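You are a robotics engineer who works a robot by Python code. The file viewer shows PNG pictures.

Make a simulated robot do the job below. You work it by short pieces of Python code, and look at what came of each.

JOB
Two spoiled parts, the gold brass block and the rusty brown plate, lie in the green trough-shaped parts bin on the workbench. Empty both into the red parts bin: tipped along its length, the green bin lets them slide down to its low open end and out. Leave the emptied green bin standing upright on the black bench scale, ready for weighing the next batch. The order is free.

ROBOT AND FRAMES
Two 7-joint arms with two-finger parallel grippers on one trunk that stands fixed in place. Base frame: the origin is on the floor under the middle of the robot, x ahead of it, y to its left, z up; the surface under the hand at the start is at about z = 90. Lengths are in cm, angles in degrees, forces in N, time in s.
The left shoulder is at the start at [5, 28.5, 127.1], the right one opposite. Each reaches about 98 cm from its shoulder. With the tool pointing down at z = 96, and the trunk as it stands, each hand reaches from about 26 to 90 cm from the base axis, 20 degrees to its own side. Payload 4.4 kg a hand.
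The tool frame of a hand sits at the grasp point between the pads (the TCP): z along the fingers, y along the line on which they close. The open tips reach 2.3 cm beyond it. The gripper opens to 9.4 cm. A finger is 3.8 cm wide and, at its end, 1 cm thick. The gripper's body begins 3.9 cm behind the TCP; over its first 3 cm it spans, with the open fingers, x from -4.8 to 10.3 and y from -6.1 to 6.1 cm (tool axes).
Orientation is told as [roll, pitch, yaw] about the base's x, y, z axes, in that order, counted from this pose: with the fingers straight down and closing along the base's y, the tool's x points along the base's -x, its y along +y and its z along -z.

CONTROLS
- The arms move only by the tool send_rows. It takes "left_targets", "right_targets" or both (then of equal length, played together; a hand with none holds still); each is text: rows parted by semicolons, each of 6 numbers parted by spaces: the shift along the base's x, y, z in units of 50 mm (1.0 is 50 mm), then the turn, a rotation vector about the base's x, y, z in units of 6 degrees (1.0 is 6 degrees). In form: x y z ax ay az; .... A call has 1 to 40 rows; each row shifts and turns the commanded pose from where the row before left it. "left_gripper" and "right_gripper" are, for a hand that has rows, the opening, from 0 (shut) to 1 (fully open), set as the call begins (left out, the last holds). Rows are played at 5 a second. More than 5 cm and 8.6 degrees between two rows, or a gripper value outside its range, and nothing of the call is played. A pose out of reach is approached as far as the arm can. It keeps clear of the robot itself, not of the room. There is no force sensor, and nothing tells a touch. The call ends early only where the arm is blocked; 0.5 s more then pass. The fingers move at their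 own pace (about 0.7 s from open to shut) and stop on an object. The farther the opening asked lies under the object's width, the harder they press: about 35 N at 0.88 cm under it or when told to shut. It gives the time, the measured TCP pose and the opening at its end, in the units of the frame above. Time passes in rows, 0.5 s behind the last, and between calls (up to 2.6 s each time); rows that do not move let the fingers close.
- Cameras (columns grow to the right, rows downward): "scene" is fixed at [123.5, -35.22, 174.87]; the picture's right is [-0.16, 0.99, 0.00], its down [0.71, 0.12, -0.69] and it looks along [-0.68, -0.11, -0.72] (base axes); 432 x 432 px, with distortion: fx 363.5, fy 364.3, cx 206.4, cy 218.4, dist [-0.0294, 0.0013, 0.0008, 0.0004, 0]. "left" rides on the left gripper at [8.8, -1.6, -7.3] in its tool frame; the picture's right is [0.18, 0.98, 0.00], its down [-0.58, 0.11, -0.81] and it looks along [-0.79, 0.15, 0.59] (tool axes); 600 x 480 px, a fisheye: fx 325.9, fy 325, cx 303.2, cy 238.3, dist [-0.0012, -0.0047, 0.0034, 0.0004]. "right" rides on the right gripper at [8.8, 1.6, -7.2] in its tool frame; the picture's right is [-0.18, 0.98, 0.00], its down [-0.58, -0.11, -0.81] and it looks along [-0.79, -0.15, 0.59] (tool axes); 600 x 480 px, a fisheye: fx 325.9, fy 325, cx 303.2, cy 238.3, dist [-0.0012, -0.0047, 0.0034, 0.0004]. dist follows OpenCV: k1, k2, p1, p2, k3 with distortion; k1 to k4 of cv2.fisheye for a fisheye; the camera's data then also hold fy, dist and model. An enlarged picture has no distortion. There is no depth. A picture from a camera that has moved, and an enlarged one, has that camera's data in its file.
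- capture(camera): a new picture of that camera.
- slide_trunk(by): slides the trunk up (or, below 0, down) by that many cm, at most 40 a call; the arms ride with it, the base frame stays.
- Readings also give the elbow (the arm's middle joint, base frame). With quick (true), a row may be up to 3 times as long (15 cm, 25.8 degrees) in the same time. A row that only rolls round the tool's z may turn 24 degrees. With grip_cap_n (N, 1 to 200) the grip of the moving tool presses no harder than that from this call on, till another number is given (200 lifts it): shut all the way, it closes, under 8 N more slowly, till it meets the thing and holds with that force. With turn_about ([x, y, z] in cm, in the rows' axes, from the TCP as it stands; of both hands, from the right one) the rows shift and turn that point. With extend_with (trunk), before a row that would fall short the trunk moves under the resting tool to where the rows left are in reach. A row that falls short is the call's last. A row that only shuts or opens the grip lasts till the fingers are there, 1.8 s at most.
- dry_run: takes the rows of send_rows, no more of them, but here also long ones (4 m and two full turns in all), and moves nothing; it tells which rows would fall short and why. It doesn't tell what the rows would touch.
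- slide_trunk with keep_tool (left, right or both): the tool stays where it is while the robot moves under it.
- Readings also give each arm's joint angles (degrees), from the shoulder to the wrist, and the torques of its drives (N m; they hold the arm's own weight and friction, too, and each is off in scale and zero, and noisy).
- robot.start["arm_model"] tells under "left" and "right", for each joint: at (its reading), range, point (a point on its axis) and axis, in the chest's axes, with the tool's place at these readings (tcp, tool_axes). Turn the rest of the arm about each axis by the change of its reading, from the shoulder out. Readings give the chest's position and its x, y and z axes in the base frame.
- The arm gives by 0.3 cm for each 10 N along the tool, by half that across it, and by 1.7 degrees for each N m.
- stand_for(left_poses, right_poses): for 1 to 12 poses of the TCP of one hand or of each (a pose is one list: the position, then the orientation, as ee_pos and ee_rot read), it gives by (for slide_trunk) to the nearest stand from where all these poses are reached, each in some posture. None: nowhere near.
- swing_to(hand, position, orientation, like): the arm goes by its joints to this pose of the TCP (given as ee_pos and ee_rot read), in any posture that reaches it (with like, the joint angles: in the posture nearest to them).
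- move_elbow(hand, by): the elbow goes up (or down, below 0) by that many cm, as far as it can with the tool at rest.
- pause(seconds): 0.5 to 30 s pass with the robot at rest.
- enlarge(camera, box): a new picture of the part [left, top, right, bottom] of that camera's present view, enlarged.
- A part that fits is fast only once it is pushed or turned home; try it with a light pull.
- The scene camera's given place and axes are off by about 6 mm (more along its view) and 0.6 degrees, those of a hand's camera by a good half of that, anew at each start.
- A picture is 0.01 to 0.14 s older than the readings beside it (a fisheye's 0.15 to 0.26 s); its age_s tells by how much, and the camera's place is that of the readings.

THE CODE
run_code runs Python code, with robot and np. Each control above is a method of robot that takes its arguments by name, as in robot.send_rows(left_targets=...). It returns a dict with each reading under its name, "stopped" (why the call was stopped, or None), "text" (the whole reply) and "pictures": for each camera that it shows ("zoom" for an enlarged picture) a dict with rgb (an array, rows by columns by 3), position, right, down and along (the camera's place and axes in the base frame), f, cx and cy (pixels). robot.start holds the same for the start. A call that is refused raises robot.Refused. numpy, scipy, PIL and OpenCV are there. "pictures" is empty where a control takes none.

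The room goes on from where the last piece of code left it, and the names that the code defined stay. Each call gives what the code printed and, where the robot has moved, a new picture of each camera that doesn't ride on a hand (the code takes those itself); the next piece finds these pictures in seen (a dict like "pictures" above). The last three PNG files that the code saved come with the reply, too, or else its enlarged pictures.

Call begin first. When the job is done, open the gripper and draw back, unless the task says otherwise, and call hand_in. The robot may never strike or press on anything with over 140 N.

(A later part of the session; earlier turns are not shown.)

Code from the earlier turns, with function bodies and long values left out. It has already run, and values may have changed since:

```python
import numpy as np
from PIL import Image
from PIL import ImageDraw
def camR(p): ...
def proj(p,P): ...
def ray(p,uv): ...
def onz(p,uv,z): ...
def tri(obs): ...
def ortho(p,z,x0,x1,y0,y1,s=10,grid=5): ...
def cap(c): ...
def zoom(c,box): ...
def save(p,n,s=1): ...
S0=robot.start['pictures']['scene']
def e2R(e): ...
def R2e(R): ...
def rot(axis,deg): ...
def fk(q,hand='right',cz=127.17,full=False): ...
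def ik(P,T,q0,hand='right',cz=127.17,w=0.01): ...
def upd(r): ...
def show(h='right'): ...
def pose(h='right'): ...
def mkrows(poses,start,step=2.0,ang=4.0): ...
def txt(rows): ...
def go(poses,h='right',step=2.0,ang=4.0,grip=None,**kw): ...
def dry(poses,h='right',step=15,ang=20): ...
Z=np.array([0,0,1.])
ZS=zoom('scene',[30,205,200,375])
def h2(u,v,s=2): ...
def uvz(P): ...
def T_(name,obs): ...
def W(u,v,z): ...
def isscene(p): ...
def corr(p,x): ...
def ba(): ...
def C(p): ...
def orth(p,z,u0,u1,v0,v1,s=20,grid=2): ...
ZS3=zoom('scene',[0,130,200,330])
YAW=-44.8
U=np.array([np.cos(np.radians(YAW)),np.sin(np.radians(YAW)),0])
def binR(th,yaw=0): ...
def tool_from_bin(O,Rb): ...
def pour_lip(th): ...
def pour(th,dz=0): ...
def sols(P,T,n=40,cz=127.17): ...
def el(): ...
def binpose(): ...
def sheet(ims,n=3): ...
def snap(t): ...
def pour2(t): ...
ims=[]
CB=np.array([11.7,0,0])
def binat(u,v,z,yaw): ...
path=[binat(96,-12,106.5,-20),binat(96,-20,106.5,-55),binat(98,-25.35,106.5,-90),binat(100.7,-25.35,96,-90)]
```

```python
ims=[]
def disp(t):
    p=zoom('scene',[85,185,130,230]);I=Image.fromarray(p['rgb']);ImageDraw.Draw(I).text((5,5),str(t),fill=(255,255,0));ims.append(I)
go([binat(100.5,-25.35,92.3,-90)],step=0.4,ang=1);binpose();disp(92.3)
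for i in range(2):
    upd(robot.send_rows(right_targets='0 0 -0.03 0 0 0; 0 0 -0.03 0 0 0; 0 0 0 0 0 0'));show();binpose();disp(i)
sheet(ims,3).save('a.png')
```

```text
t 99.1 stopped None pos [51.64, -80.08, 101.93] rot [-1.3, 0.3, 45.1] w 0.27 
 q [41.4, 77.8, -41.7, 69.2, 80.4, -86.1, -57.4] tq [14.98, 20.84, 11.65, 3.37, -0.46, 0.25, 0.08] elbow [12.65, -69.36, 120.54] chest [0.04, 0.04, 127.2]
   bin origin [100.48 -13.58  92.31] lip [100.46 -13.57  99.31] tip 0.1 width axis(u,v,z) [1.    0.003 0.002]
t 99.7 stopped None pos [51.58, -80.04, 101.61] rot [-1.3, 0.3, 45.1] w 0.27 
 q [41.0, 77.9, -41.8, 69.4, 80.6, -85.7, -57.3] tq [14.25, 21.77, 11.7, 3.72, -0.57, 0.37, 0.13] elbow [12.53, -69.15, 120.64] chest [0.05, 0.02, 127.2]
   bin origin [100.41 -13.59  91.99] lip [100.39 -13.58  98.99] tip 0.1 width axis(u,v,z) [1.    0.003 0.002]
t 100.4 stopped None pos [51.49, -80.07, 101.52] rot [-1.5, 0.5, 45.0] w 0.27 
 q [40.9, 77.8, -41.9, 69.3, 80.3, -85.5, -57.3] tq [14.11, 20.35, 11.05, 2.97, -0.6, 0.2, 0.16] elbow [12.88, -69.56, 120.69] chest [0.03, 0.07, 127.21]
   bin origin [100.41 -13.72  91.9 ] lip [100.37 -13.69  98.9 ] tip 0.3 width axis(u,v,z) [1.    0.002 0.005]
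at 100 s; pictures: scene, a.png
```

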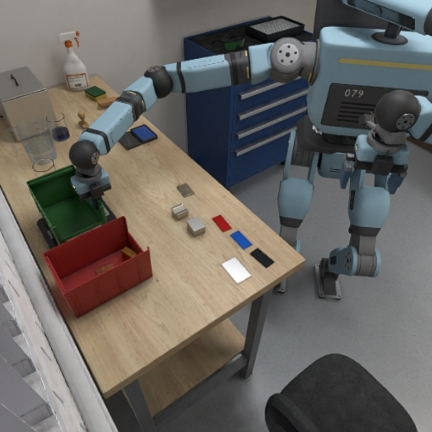

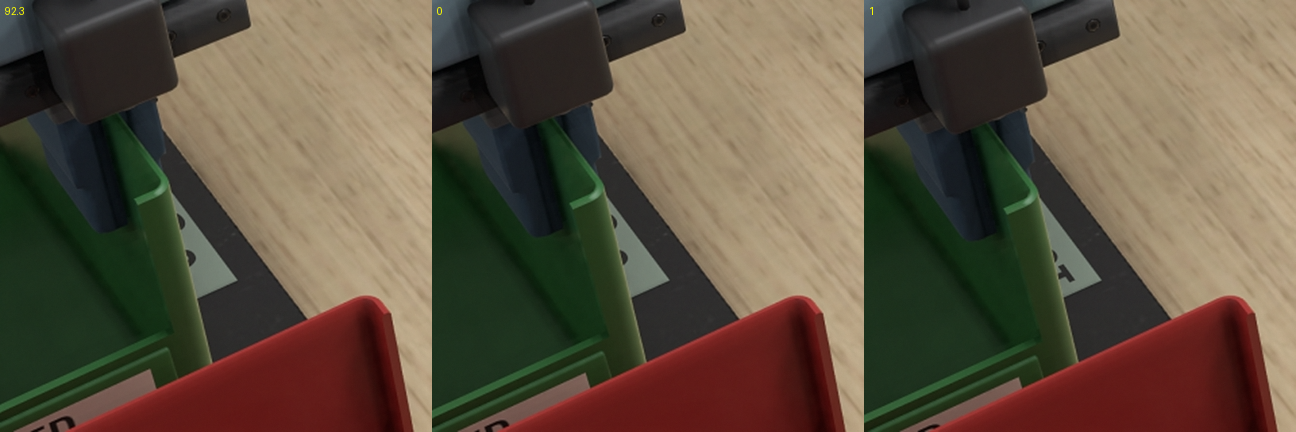

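```python
upd(robot.send_rows(right_targets='0 0 -0.03 0 0 0; 0 0 0 0 0 0'));show();binpose()
upd(robot.send_rows(right_targets='0 0 0 0 0 0; 0 0 0 0 0 0; 0 0 0 0 0 0',right_gripper=0.35));show()
P,T=pose()
go([(P+12*Z,T)],step=1.2)
save(cap('right'),'a.png',1.5)
save(zoom('scene',[15,130,175,290]),'b.png',2)
```

```text
t 100.9 stopped None pos [51.48, -80.06, 101.52] rot [-1.5, 0.5, 44.9] w 0.27 
 q [40.8, 77.8, -41.9, 69.3, 80.2, -85.4, -57.3] tq [12.45, 19.58, 9.62, 3.51, -0.27, 0.08, 0.1] elbow [12.86, -69.34, 120.3] chest [-0.06, -0.05, 127.24]
   bin origin [100.41 -13.74  91.9 ] lip [100.37 -13.7   98.9 ] tip 0.3 width axis(u,v,z) [1.    0.    0.005]
t 102.7 stopped None pos [51.6, -80.15, 101.15] rot [-1.0, 0.1, 45.0] w 3.31 
 q [40.9, 77.4, -41.9, 68.8, 80.5, -85.5, -57.6] tq [13.48, 20.33, 10.23, 2.94, -0.31, 0.19, 0.11] elbow [13.02, -69.22, 120.18] chest [-0.04, -0.06, 127.23]
t 105.2 stopped None pos [51.61, -80.12, 113.17] rot [-1.0, 0.1, 45.0] w 3.31 
 q [54.3, 79.3, -41.9, 70.6, 78.9, -99.2, -57.4] tq [12.35, 14.77, 10.14, 3.34, -0.24, 0.33, 0.08] elbow [13.28, -69.48, 122.7] chest [0.03, -0.02, 127.0]
at 105 s; pictures: scene, a.png, b.png
```

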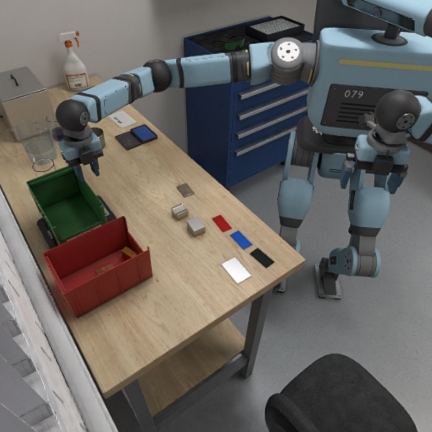

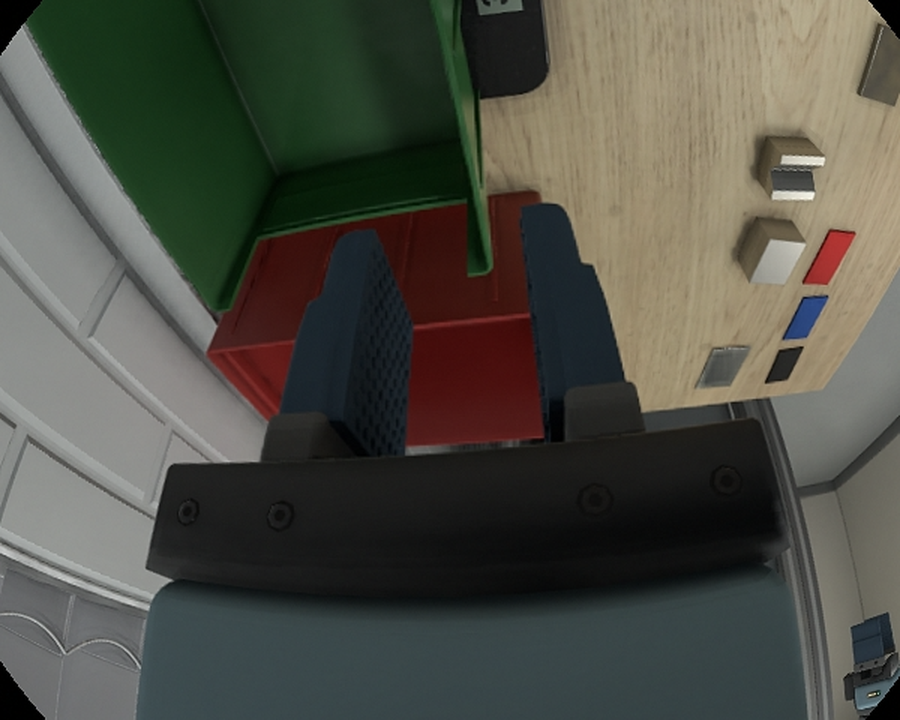

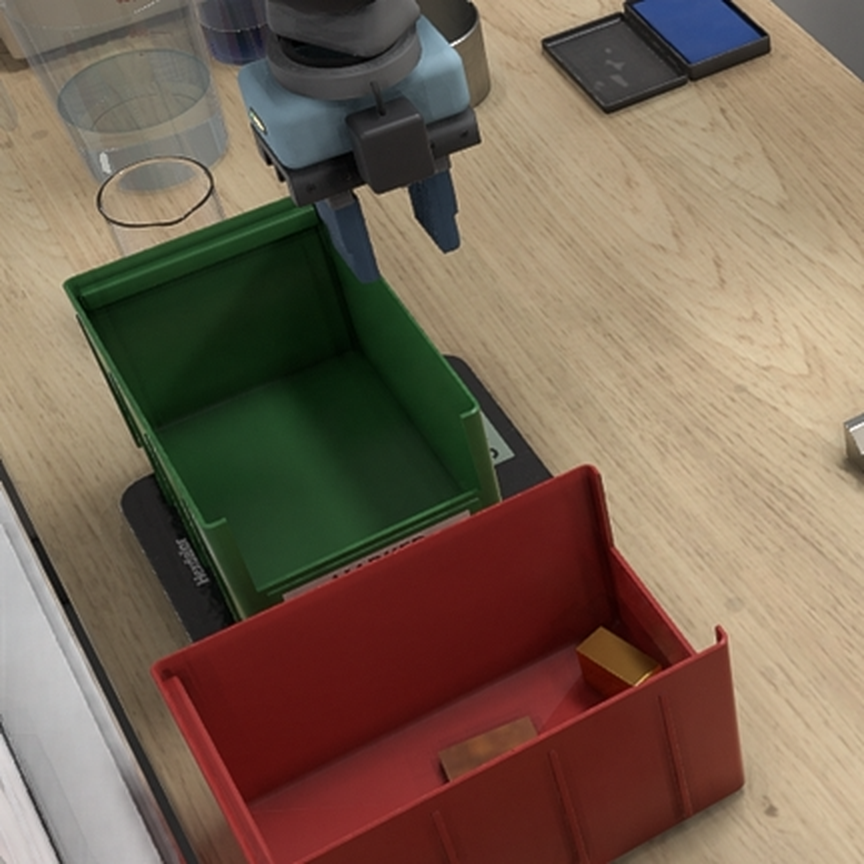

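```python
pp=[(W(85,-20,117),e2R([0,0,10])),(W(78,-24,117),e2R([0,3,YAW]))]
r=dry(pp,step=5,ang=8)
if 'every row' in r['text']:
    go(pp,step=2,ang=6,grip=1.0)
    RF=cap('right');save(RF,'a.png',1.5)
    ZF=zoom('right',[200,70,460,330]);save(ZF,'b.png',1.6)
```

```text
every row is in reach
t 108.8 stopped None pos [38.34, -71.92, 116.93] rot [-0.3, 3.1, -44.9] w 9.44 
 q [46.3, 104.9, -47.8, 99.5, 102.0, -90.3, 43.3] tq [5.5, 16.09, 11.49, -0.21, -0.06, 0.15, 0.08] elbow [-0.85, -69.26, 134.44] chest [0.01, -0.02, 127.0]
at 109 s; pictures: scene, a.png, b.png
```

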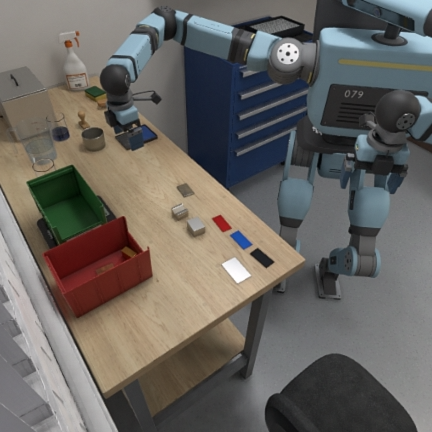

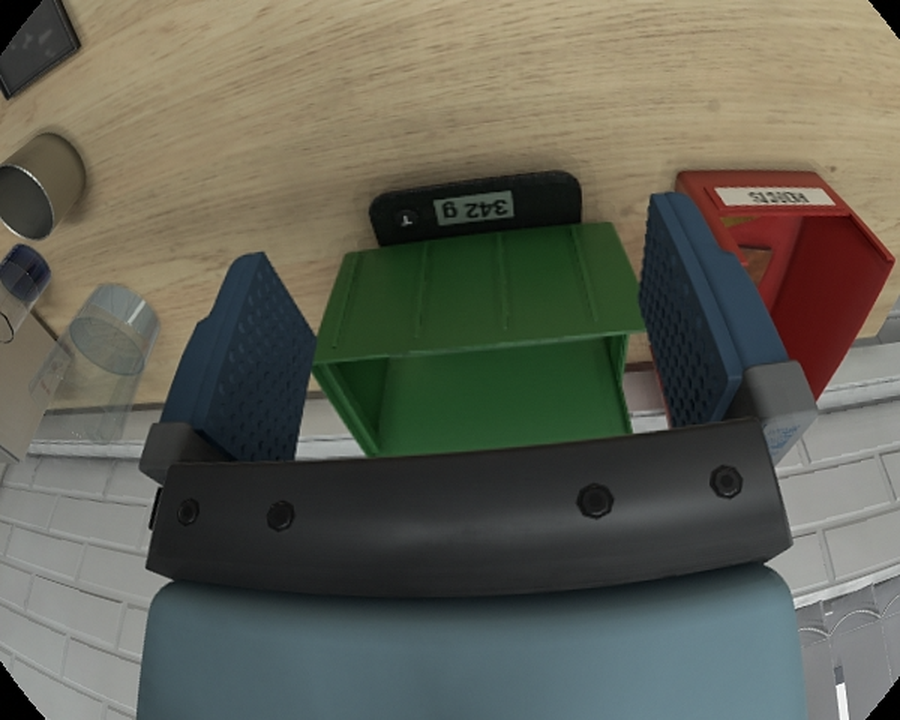

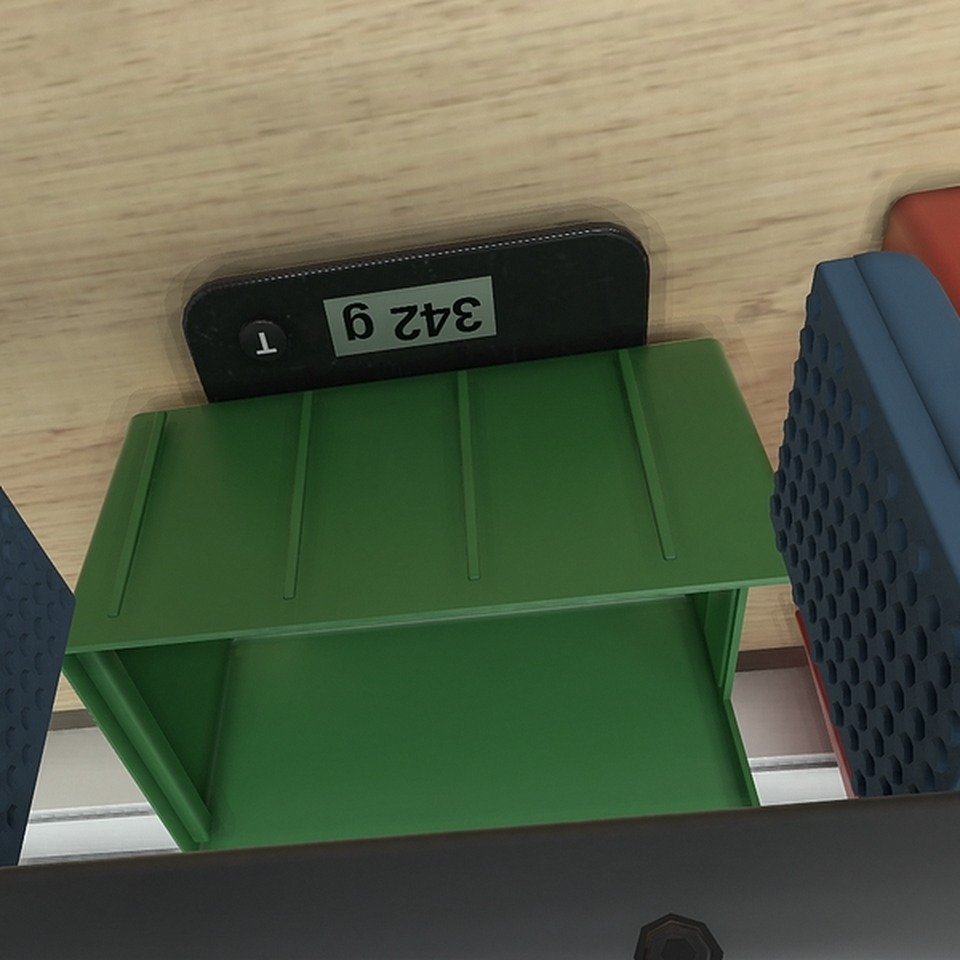

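```python
pp=[(W(84,-3,120),e2R([0,12,YAW]))]
r=dry(pp,step=5,ang=8)
if 'every row' in r['text']:
    go(pp,step=2.5,ang=5)
    ZF2=zoom('right',[200,40,460,300]);save(ZF2,'a.png',1.5)
pp=[(W(68,-8,122),e2R([0,0,YAW]))]
r=dry(pp,step=5,ang=8)
if 'every row' in r['text']: go(pp,step=2.5,ang=5)
upd(robot.pause(seconds=2))
SF=cap('scene')
sheet([Image.fromarray(S0['rgb']).resize((700,700),Image.LANCZOS),Image.fromarray(SF['rgb']).resize((700,700),Image.LANCZOS)],2).save('b.png')
ZE=zoom('scene',[30,205,200,375])
sheet([Image.fromarray(ZS['rgb']),Image.fromarray(ZE['rgb'])],2).save('c.png')
```

```text
every row is in reach
t 111.2 stopped None pos [57.54, -61.42, 120.14] rot [-0.1, 12.0, -44.7] w 9.44 
 q [74.0, 68.0, -55.4, 79.0, 90.4, -115.2, 56.2] tq [17.5, 5.48, 10.56, 3.81, 0.09, 0.18, 0.09] elbow [21.95, -66.77, 123.91] chest [-0.05, -0.11, 127.52]
every row is in reach
t 113.1 stopped None pos [42.54, -53.42, 121.93] rot [-0.2, 0.1, -44.7] w 9.44 
 q [71.3, 88.5, -55.1, 116.9, 97.1, -104.8, 73.8] tq [9.43, 6.4, 10.57, 0.8, -0.2, 0.12, 0.11] elbow [7.9, -70.49, 128.04] chest [-0.03, -0.1, 127.51]
at 115 s; pictures: scene, a.png, b.png, c.png
```

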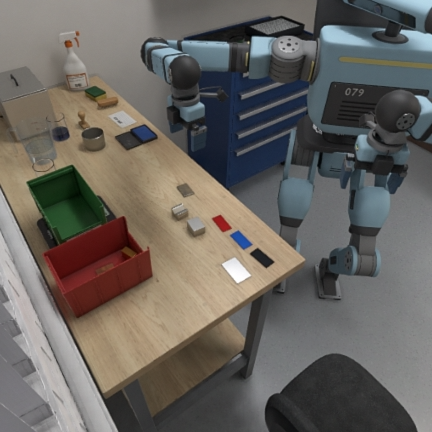

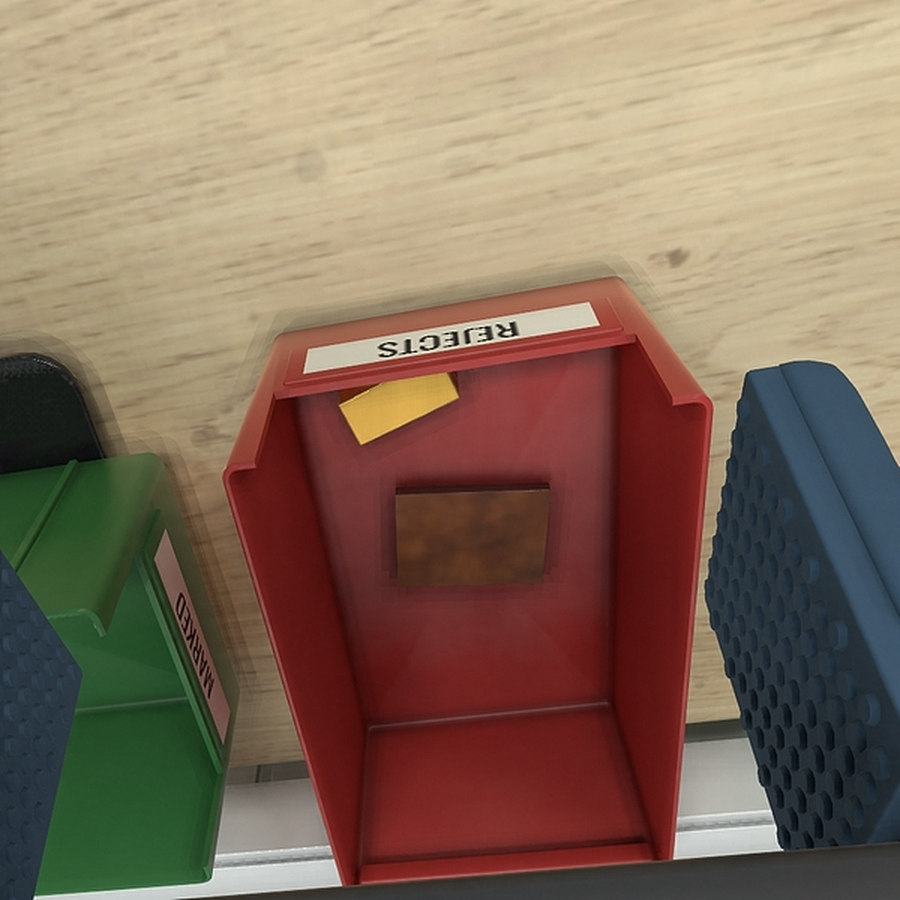

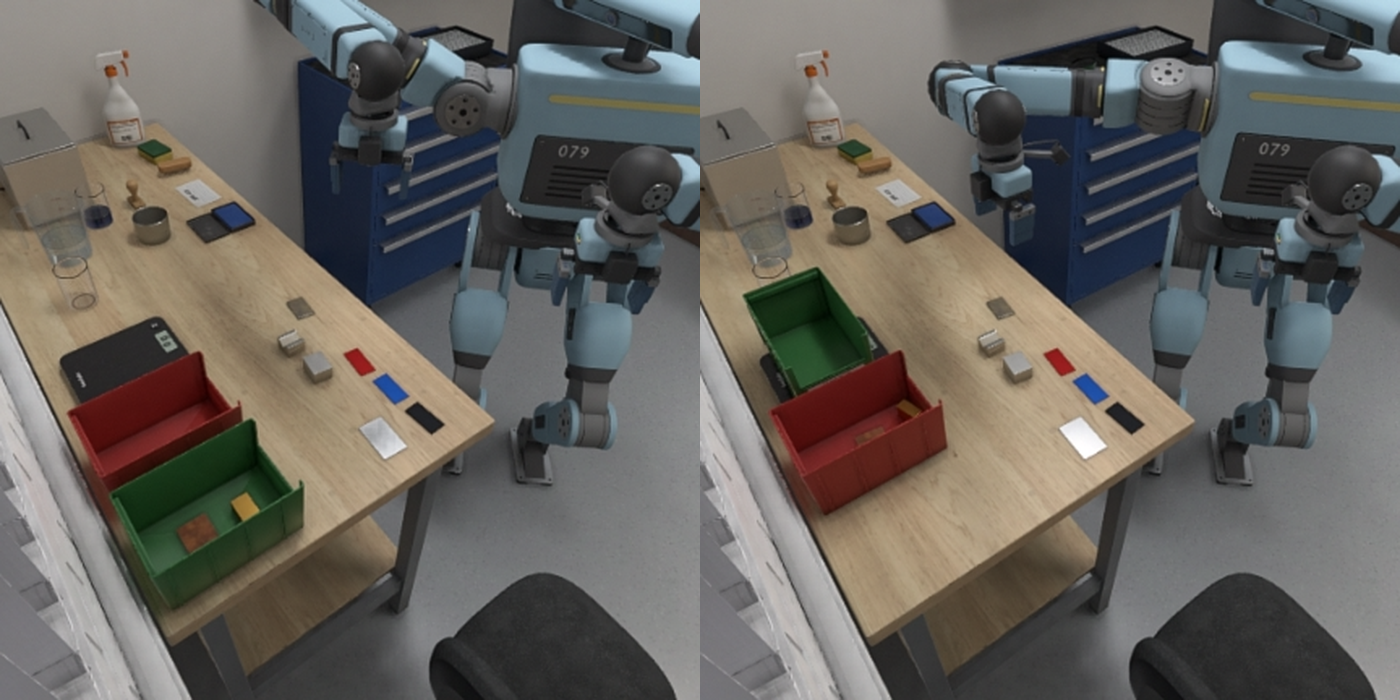

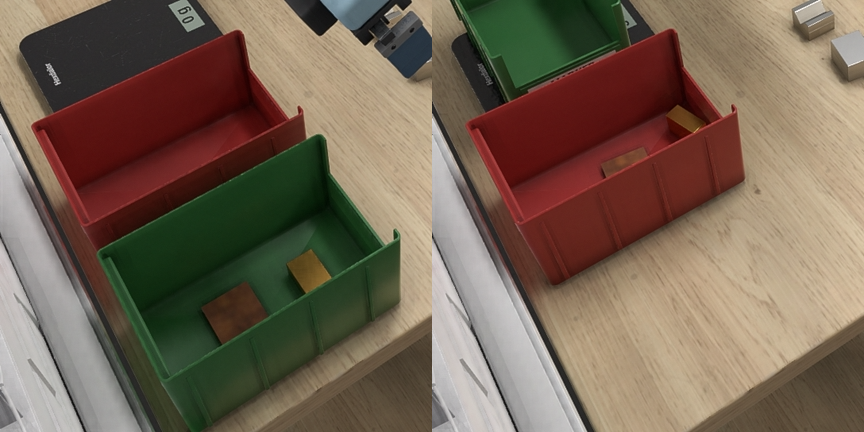

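Request:
hand_in()

```text
Handed in.
```

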